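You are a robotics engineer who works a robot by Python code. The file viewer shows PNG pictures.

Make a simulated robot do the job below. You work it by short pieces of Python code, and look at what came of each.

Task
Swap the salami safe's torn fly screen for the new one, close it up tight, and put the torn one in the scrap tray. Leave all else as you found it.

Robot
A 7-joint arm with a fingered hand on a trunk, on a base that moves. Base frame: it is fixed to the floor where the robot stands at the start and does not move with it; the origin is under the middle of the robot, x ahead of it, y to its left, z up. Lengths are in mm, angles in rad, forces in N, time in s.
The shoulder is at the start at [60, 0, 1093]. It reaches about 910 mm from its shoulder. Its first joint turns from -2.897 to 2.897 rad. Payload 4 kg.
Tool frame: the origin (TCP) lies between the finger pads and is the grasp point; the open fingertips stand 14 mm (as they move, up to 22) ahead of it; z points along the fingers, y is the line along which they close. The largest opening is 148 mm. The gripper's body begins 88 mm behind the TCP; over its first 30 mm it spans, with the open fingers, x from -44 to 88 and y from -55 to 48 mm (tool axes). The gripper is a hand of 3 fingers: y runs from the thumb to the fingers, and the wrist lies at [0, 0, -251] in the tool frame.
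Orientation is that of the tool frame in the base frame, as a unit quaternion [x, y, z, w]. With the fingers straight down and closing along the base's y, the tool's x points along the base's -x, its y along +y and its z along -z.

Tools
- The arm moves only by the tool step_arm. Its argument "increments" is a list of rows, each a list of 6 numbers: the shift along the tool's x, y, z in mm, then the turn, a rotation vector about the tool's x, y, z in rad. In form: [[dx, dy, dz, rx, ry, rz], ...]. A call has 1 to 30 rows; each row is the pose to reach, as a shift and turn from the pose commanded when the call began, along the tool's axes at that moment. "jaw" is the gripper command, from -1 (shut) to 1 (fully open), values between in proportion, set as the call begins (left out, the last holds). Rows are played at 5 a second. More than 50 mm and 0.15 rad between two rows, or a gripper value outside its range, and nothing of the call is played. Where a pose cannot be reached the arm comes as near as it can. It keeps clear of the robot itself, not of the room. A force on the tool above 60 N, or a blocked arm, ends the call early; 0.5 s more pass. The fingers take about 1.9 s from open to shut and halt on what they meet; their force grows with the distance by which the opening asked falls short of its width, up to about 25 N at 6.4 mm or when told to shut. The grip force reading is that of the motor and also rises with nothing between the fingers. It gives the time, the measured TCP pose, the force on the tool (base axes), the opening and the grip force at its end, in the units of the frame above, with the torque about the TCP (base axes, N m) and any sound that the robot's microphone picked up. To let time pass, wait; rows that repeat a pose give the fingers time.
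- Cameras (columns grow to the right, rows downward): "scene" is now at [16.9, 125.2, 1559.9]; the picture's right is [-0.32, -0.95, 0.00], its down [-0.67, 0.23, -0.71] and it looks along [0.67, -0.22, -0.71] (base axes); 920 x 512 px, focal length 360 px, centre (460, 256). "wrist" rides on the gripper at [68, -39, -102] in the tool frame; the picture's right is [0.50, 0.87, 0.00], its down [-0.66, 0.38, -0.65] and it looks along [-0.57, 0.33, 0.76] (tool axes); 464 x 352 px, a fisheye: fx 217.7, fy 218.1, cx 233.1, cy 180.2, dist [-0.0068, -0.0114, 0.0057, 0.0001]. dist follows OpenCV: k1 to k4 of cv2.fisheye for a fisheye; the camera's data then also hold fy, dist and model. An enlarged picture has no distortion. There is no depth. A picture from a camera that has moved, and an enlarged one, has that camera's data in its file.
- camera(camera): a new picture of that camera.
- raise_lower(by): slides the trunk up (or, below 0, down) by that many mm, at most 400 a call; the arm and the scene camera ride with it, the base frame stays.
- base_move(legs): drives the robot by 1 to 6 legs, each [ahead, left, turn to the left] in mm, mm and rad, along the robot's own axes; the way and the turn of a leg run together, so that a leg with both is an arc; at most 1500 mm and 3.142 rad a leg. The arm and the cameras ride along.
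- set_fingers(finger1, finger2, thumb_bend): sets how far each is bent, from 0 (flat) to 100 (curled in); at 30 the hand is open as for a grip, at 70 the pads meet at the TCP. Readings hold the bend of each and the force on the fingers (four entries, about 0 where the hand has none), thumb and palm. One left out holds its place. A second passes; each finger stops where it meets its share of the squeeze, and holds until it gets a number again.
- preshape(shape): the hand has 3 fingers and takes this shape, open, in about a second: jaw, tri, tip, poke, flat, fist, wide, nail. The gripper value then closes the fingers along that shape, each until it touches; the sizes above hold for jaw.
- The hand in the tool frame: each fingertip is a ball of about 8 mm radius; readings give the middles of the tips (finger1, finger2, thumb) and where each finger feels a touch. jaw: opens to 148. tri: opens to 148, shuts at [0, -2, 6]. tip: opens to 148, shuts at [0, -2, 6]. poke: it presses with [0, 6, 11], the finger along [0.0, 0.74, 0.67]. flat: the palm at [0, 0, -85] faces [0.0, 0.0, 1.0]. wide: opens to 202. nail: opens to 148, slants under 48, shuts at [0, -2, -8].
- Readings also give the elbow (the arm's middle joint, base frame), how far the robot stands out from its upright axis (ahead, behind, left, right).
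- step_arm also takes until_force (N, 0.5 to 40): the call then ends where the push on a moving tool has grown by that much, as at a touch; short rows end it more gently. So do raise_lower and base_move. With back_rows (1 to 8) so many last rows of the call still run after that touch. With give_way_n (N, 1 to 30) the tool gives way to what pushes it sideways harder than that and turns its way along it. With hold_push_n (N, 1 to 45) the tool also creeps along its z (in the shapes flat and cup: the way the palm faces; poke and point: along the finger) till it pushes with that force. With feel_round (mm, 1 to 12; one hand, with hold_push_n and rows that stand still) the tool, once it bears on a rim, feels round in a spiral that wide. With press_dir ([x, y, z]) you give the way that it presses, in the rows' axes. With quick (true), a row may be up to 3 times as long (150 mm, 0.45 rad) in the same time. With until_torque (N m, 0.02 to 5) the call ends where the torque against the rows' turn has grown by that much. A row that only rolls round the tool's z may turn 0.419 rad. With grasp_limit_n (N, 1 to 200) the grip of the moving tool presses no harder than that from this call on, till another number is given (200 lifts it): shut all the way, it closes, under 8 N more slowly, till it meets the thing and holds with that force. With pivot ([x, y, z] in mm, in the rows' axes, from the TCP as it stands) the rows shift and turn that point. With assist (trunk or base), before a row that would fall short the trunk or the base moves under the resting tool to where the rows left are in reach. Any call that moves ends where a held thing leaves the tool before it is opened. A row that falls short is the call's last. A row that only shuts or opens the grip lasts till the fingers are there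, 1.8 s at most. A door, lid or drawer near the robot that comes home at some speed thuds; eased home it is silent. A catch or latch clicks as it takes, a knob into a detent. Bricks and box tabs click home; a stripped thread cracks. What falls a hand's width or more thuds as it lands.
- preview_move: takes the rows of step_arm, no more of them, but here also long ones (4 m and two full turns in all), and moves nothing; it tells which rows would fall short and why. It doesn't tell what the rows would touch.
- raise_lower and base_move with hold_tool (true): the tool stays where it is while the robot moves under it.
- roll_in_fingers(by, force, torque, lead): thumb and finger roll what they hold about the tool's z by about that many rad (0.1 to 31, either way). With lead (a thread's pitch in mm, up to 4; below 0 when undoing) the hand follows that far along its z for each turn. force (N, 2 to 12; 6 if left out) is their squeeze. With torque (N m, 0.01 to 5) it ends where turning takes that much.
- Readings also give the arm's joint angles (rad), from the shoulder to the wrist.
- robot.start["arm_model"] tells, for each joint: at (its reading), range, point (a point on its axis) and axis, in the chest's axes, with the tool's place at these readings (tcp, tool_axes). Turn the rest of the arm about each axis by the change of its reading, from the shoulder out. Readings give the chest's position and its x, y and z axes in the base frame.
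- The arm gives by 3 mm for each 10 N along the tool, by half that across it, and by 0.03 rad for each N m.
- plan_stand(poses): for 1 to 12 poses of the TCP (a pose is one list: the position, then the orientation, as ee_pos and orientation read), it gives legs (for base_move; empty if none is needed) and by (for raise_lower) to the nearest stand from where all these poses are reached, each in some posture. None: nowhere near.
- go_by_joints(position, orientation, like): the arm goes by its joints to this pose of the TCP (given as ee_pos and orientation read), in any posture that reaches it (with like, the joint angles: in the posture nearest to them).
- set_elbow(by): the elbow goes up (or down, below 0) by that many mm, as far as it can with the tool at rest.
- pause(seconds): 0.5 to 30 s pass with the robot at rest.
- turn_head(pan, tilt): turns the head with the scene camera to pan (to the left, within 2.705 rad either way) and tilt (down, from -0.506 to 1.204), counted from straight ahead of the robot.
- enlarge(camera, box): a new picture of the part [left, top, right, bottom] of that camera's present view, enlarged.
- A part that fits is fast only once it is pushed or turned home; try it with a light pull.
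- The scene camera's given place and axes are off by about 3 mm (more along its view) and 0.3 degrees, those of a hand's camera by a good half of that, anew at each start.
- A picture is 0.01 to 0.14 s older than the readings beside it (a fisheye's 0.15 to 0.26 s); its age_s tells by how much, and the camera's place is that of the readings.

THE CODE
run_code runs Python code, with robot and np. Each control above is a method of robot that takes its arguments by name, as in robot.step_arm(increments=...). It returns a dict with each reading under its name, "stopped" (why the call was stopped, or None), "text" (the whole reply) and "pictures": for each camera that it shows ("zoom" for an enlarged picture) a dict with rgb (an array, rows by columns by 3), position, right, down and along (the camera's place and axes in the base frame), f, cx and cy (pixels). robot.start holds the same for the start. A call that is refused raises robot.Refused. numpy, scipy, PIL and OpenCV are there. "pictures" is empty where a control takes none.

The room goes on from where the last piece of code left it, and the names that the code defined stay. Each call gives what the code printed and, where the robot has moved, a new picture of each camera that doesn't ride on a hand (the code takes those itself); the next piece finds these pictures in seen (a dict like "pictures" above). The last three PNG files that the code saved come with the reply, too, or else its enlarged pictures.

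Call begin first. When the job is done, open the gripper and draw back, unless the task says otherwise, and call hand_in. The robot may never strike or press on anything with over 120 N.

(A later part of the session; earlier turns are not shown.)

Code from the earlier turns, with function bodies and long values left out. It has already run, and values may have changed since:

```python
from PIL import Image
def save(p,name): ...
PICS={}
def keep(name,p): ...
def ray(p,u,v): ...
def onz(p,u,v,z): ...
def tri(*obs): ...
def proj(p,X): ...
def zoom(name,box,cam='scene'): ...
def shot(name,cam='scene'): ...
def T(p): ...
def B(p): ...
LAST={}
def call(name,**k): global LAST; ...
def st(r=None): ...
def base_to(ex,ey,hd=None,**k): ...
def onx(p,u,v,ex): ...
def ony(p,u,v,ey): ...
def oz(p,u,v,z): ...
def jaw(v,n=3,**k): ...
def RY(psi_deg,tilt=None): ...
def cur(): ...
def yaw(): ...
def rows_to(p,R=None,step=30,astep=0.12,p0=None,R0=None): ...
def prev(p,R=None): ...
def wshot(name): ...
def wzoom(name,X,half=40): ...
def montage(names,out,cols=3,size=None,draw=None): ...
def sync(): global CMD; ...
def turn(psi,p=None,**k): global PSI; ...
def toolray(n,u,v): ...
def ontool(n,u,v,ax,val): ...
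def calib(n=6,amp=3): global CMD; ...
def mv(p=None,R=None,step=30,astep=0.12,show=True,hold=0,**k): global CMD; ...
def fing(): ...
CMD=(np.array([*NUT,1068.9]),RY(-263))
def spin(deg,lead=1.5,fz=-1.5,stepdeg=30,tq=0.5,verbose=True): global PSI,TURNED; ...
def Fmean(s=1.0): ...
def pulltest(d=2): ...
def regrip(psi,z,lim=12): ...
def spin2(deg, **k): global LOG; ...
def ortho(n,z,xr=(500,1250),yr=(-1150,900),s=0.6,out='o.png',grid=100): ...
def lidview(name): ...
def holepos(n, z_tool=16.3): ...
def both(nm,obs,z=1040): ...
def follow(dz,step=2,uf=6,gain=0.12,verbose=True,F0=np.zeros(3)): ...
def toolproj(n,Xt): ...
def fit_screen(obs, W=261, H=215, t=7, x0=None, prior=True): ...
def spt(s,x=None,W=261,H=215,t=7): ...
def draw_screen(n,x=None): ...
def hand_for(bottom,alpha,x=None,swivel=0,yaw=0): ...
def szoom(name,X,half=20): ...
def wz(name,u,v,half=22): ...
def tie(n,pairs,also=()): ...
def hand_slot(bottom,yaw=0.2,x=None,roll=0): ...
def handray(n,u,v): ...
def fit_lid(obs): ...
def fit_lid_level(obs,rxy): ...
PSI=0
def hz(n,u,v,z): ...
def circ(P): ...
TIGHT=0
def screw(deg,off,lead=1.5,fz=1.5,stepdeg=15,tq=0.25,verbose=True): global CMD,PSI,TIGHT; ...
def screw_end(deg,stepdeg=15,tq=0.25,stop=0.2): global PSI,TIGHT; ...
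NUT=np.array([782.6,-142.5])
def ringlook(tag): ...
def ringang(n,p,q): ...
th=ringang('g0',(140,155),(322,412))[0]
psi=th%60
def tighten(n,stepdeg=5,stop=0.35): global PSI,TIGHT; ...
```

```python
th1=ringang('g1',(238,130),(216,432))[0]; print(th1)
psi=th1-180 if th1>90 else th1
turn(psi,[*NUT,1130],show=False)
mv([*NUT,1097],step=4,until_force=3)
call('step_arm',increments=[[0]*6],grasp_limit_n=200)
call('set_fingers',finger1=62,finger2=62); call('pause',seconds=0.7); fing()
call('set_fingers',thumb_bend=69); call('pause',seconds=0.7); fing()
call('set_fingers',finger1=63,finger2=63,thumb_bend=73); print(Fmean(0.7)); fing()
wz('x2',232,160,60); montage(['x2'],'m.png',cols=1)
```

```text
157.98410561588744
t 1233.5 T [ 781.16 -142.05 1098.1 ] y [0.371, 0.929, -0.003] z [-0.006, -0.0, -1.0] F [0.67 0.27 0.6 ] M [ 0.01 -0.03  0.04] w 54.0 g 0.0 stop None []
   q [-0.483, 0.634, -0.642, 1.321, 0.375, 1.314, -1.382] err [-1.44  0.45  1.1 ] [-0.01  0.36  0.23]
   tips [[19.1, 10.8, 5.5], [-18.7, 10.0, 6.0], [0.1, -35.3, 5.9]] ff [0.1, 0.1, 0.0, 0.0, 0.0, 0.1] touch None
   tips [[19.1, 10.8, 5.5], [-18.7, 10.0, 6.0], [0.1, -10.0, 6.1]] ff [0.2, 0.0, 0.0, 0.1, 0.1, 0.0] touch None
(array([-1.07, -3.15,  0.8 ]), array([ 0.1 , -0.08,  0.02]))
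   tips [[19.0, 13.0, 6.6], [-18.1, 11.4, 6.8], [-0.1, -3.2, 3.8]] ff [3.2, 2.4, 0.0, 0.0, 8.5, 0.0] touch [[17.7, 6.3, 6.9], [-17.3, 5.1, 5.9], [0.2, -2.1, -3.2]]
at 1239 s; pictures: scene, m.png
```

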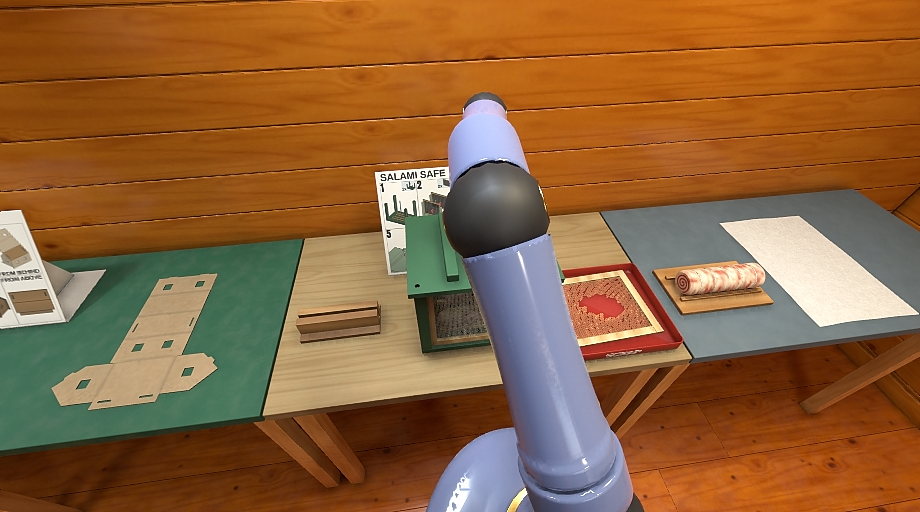

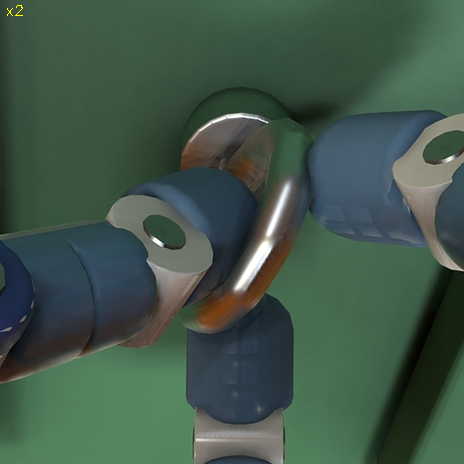

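```python
F=T(LAST['wrist_force'])
for i in range(14):
    p=CMD[0]+[np.clip(F[0]*0.13,-.8,.8),np.clip(F[1]*0.13,-.8,.8),0]
    st_=3 if np.hypot(*F[:2])<5 else 0
    r=mv(p,RY(PSI-st_),astep=0.03,show=False,hold=1); PSI-=st_
    F,M=Fmean(0.5)
    print(round(PSI,1),round(yaw(),1),CMD[0][:2],'F',F,'Mz',M[2].round(2),r['stopped'],[l for l in r['text'].split('\n') if 'click' in l or 'crack' in l],LAST['finger forces'],LAST['fingertips'])
    if r['stopped'] or M[2]>0.43 or np.hypot(*F[:2])>9: break
wz('x3',232,160,60); montage(['x2','x3'],'m.png',cols=2)
```

```text
-25.0 -24.8 [ 782.46 -142.91] F [-1.45 -2.56 -0.9 ] Mz 0.02 None [] [3.0, 3.1, 0.1, 0.0, 8.1, 0.0] [[19.2, 11.1, 6.1], [-17.4, 12.3, 6.1], [-0.1, -3.2, 3.8]]
-28.0 -27.9 [ 782.27 -143.24] F [-1.73 -2.4   0.5 ] Mz 0.02 None [] [2.6, 3.6, 0.1, 0.0, 8.3, 0.0] [[19.2, 10.0, 5.3], [-16.7, 13.4, 6.7], [-0.1, -3.2, 3.8]]
-31.0 -31.4 [ 782.05 -143.55] F [ 0.77 -1.69 -0.5 ] Mz -0.05 None [] [1.2, 1.2, 0.0, 0.1, 2.8, 0.0] [[19.2, 11.5, 5.5], [-18.2, 13.7, 7.9], [-0.2, -4.1, 4.7]]
-34.0 -34.4 [ 782.15 -143.77] F [-0.19 -1.9  -0.4 ] Mz -0.02 None [] [1.6, 1.5, 0.0, 0.0, 6.6, 0.1] [[18.2, 10.2, 5.8], [-4.3, 14.0, 1.3], [-0.2, -2.0, 1.7]]
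-37.0 -37.2 [ 780.68 -147.77] F [ 0.6 -3.5  0. ] Mz -0.02 stopped in row 3: the held thing left the tool; the commanded pose is now the measured one [] [2.3, 2.2, 0.1, 0.1, 7.0, 0.0] [[19.5, 9.9, 5.7], [-6.2, 16.2, 2.2], [-0.2, -0.6, 2.4]]
at 1246 s; pictures: scene, m.png
```

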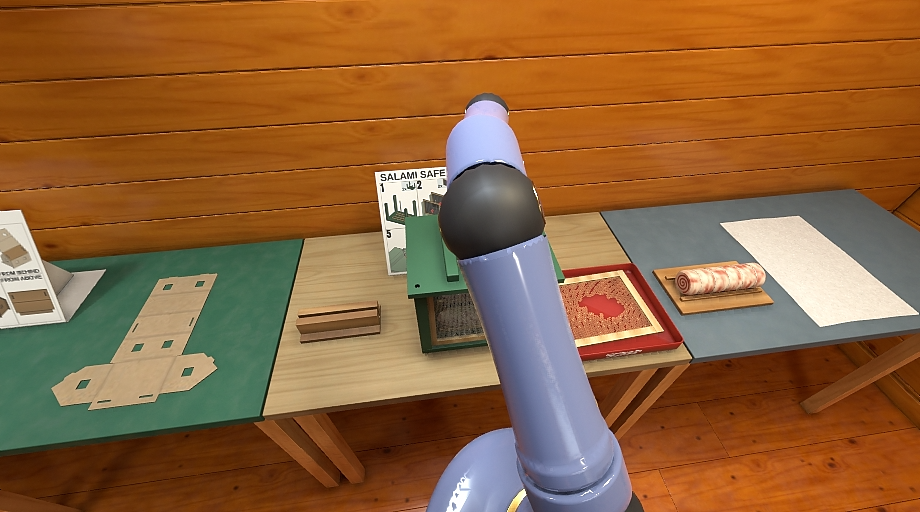

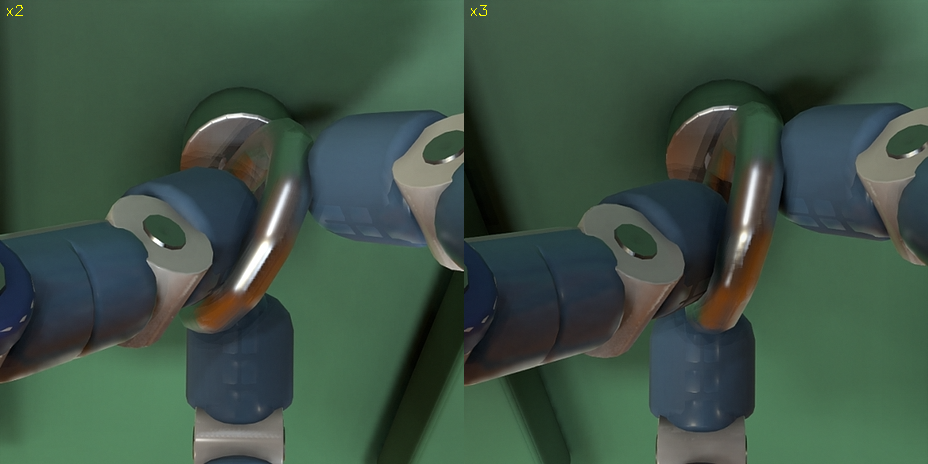

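```python
jaw(-0.25,8); fing(); st()
mv([*NUT,1097],step=2,show=False,until_force=4)
mv([*NUT,1160],RY(-48),step=10,show=False); PSI=-48; calib(amp=2); call('pause',seconds=0.6); wzoom('g2',[*NUT,1072],32)
turn(-22,[*NUT,1120],show=False)
mv([*NUT,1080],step=8,show=False); r=mv([*NUT,1064],step=1,until_force=3); fing()
mv(CMD[0]+[0,0,0.5],show=False)
jaw(-1,8,grasp_limit_n=8); st(); fing()
jaw(-1,6,grasp_limit_n=200); st(); fing()
call('pause',seconds=0.5); wz('x0',232,168,55)
montage(['g1','g2','x0'],'m.png',cols=3)
```

```text
tips [[31.8, 17.4, 6.4], [-30.7, 18.7, 6.3], [-0.4, -36.1, 5.7]] ff [0.0, 0.0, 0.0, 0.1, 0.0, 0.0] touch None
t 1247.9 T [ 780.31 -145.65 1095.7 ] y [0.6, 0.8, 0.001] z [-0.003, 0.003, -1.0] F [ 1.04  0.6  -0.5 ] M [-0.02  0.    0.  ] w 55.5 g 0.1 stop None []
calib mean [-0.33  2.15  0.88] [ 0.08 -0.05  0.2 ] sd [0.24 0.59 0.65] [0.04 0.02 0.  ]
t 1261.2 T [ 783.93 -141.5  1068.6 ] y [0.378, 0.926, -0.0] z [-0.004, 0.001, -1.0] F [0.36 0.74 0.8 ] M [ 0.02 -0.06  0.02] w 55.2 g 0.1 stop stopped in row 16: the force on the tool changed by as much as was asked; the commanded pose now lies on the row's line, as far along as the tool got []
   q [-0.468, 0.651, -0.604, 1.368, 0.375, 1.237, -1.375] err [1.33 1.   0.  ] [ 0.07  0.22 -0.24]
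   tips [[30.5, 18.4, 5.7], [-30.7, 18.7, 6.3], [-0.4, -36.1, 5.7]] ff [0.0, 1.6, 0.0, 0.1, 0.0, 0.1] touch [None, [-30.4, 17.5, 14.4], None]
t 1265.0 T [ 783.66 -140.83 1070.3 ] y [0.38, 0.925, -0.001] z [-0.006, 0.002, -1.0] F [0.41 1.96 0.4 ] M [-0.01  0.05 -0.02] w 19.2 g 5.5 stop None []
   tips [[15.1, 9.1, 4.8], [-14.4, 8.2, 6.1], [0.6, -18.0, 6.1]] ff [6.2, 4.6, 0.1, 0.0, 4.0, 0.0] touch [[10.3, 6.5, 6.1], [-8.3, 6.1, 6.0], [0.5, -12.5, 5.9]]
t 1266.9 T [ 784.17 -142.78 1069.2 ] y [0.377, 0.926, -0.001] z [-0.006, 0.002, -1.0] F [ 2.99 -0.83 -0.6 ] M [ 0.   -0.03  0.1 ] w 18.6 g 25.6 stop None []
   tips [[15.2, 7.9, 6.0], [-11.8, 7.3, 5.0], [0.1, -17.1, 5.0]] ff [24.4, 21.1, 0.1, 0.0, 21.5, 0.0] touch [[10.6, 6.9, 5.5], [-8.2, 6.2, 5.6], [2.2, -11.9, 5.3]]
at 1267 s; pictures: scene, m.png
```

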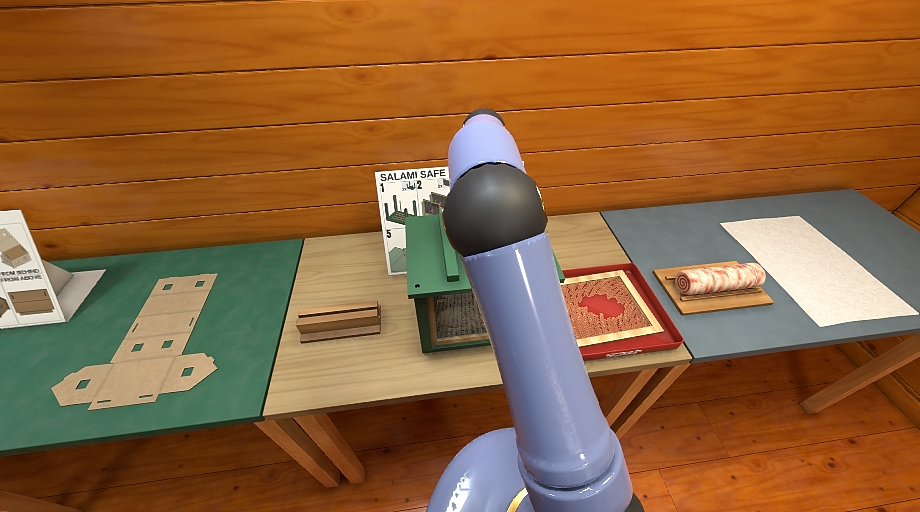

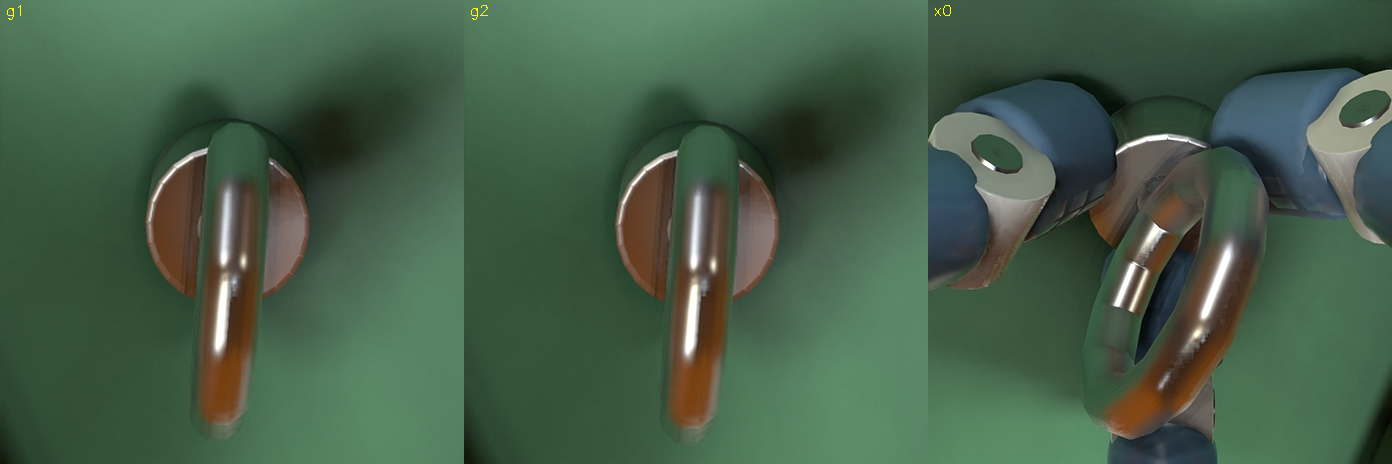

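```python
for i in range(9):
    if tighten(1,stepdeg=4,stop=0.45): break
    t=np.array(LAST['fingertips'])
    if np.hypot(t[:,0],t[:,1]).min()<12.3 or t[:,2].min()<2.5 or np.hypot(*LAST['wrist_force'][:2])>6: print('slip'); break
wz('x1',232,168,55)
ringlook('g3'); turn(-48,show=False); call('pause',seconds=0.6); wzoom('g3',[*NUT,1072],32)
montage(['x0','x1','g2','g3'],'m.png',cols=2)
```

```text
1924 -26 -26.1 F [ 0.5  -2.97 -0.1 ] Mz 0.12 None [] [[14.5, 8.2, 4.9], [-12.6, 7.7, 4.8], [0.1, -17.1, 5.0]]
1928 -30 -29.9 F [-0.9  -1.86 -0.1 ] Mz 0.11 None [] [[15.8, 6.9, 4.4], [-13.3, 9.4, 5.7], [0.1, -17.1, 5.0]]
1932 -34 -33.8 F [-4.3   1.41 -0.6 ] Mz 0.15 None [] [[14.1, 6.9, 4.8], [-13.3, 9.4, 5.7], [0.0, -15.6, 4.7]]
1936 -38 -37.7 F [-3.59  2.38  1.1 ] Mz 0.25 None [] [[14.1, 6.9, 4.8], [-13.3, 9.4, 5.7], [0.0, -15.6, 4.7]]
1940 -42 -41.8 F [-1.4  -5.22 -1.  ] Mz 0.21 None [] [[-7.3, 14.0, -3.6], [-5.3, -10.4, -1.7], [0.1, -13.7, 4.8]]
slip
at 1283 s; pictures: scene, m.png
```

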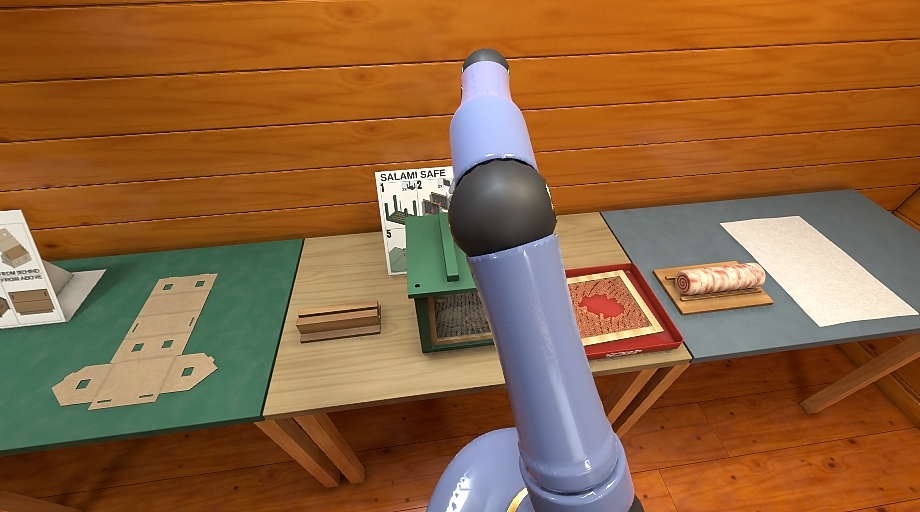

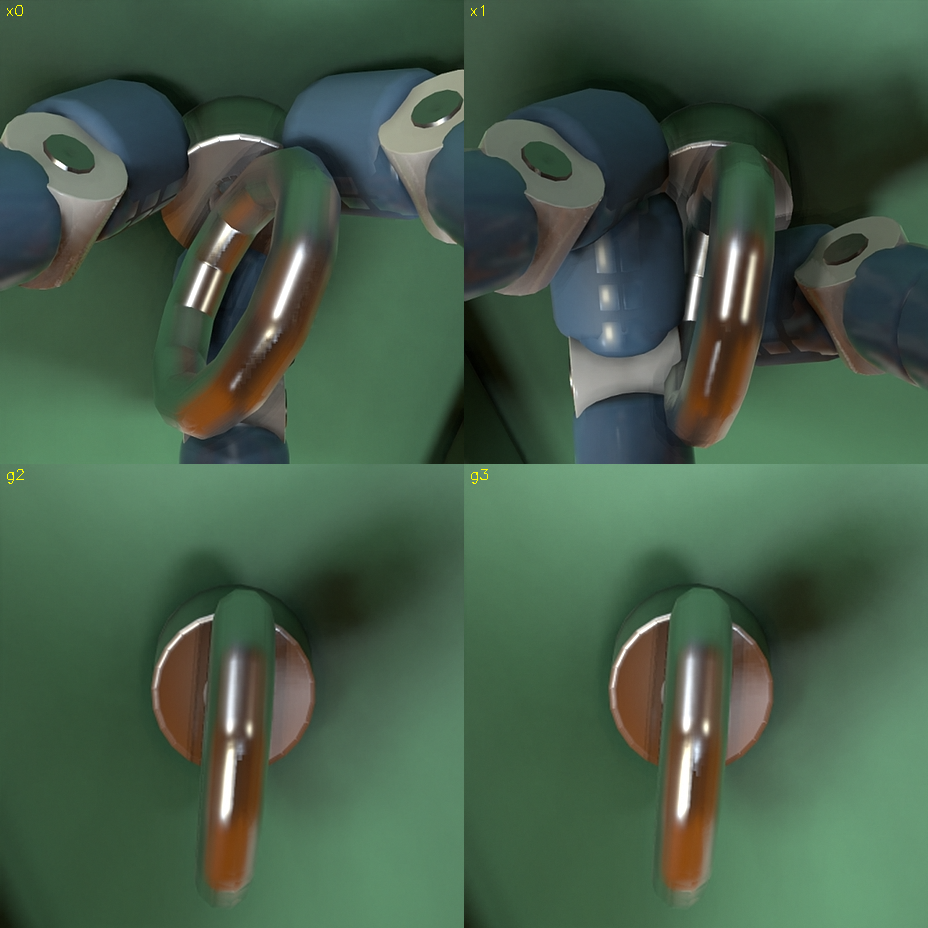

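```python
jaw(1,5)
mv([*NUT,1200],show=False)
turn(0,[520,-400,1250],show=False)
shot('f0'); 
r=call('base_move',legs=[[-120,0,0]]); sync()
r=call('raise_lower',by=-330); print(r['stopped'],r['ee_pos'],T(r['ee_pos']),r['stands out']); sync()
call('turn_head',pan=-0.12,tilt=0.4)
szoom('f1',[782,-142,1075],18); Image.fromarray(PICS['f1']['rgb']).save('f1.png')
szoom('f2',[700,-142,940],95); Image.fromarray(PICS['f2']['rgb']).save('f2.png')
```

```text
None [472.0, -305.7, 922.4] [ 399.51 -395.76  922.4 ] [415.0, 352.0, 327.0, 310.0]
at 1296 s; pictures: scene, f0.png, f1.png, f2.png
```

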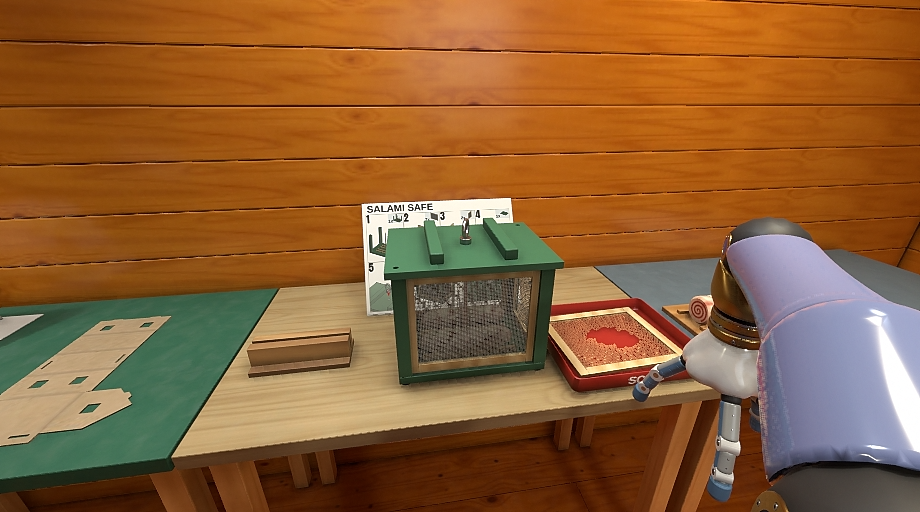

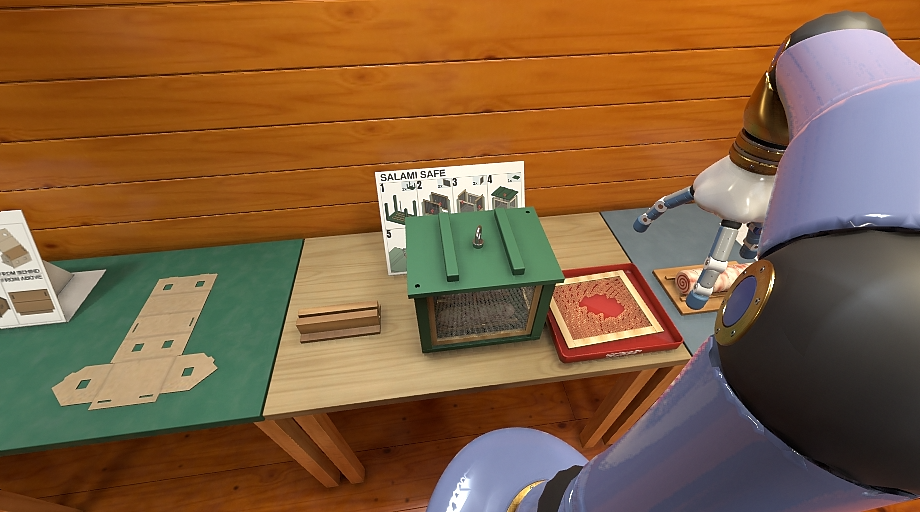

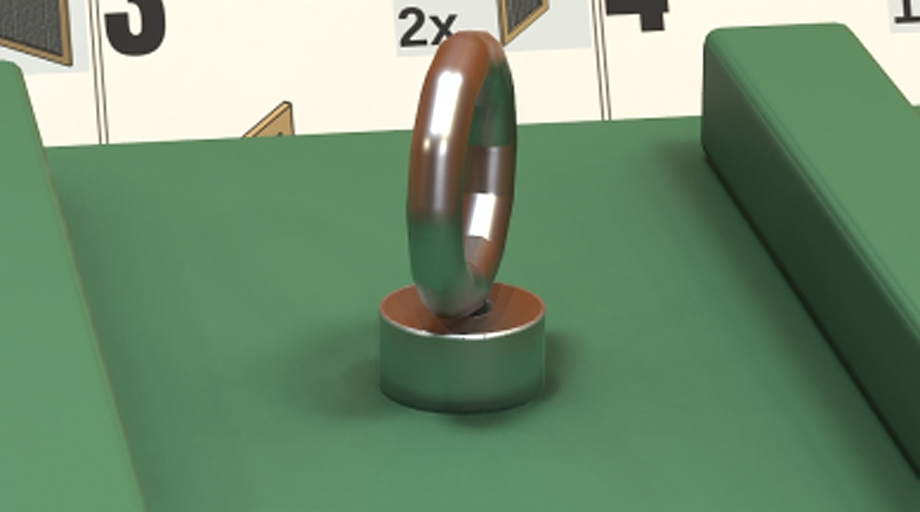

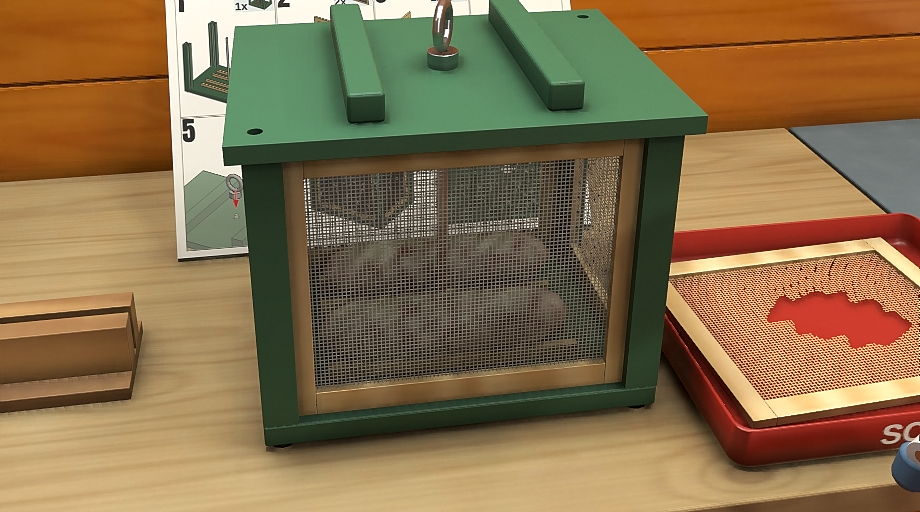

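```python
r=call('raise_lower',by=280); call('turn_head',pan=-0.12,tilt=0.75); st()
szoom('f3',[760,-220,880],110); Image.fromarray(PICS['f3']['rgb']).save('f3.png')
```

```text
t 1301.2 T [ 398.91 -397.17 1202.3 ] y [0.004, 1.0, -0.002] z [-0.002, -0.002, -1.0] F [0.26 0.25 0.3 ] M [ 0.   -0.03  0.  ] w 147.3 g 0.1 stop None []
at 1301 s; pictures: scene, f3.png
```

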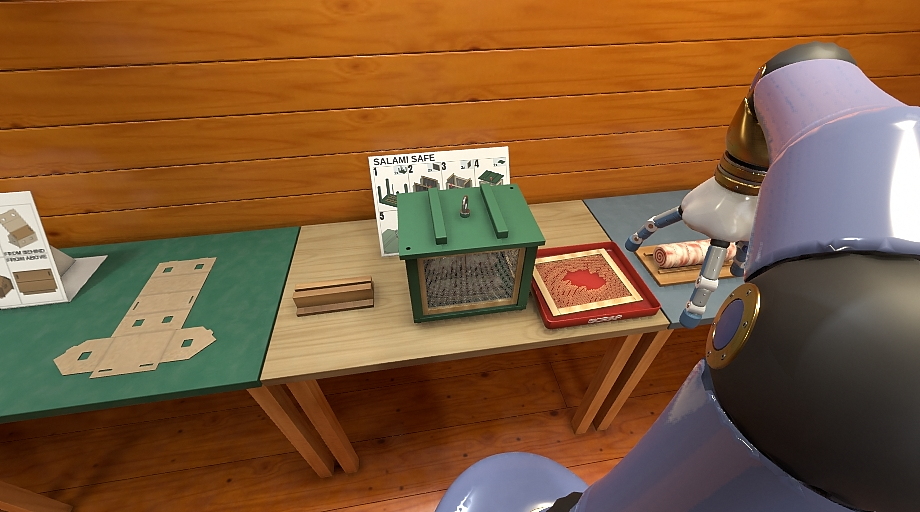

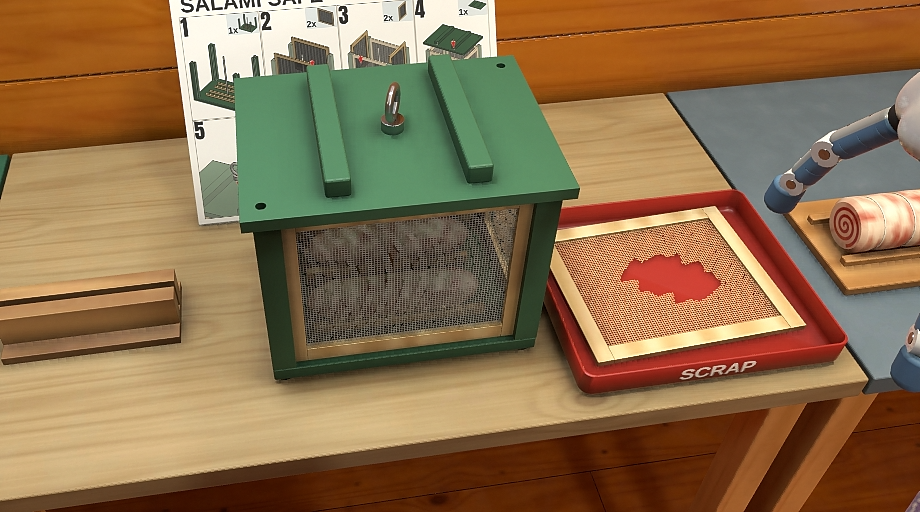

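Request:
hand_in()

```text
Handed in.
```

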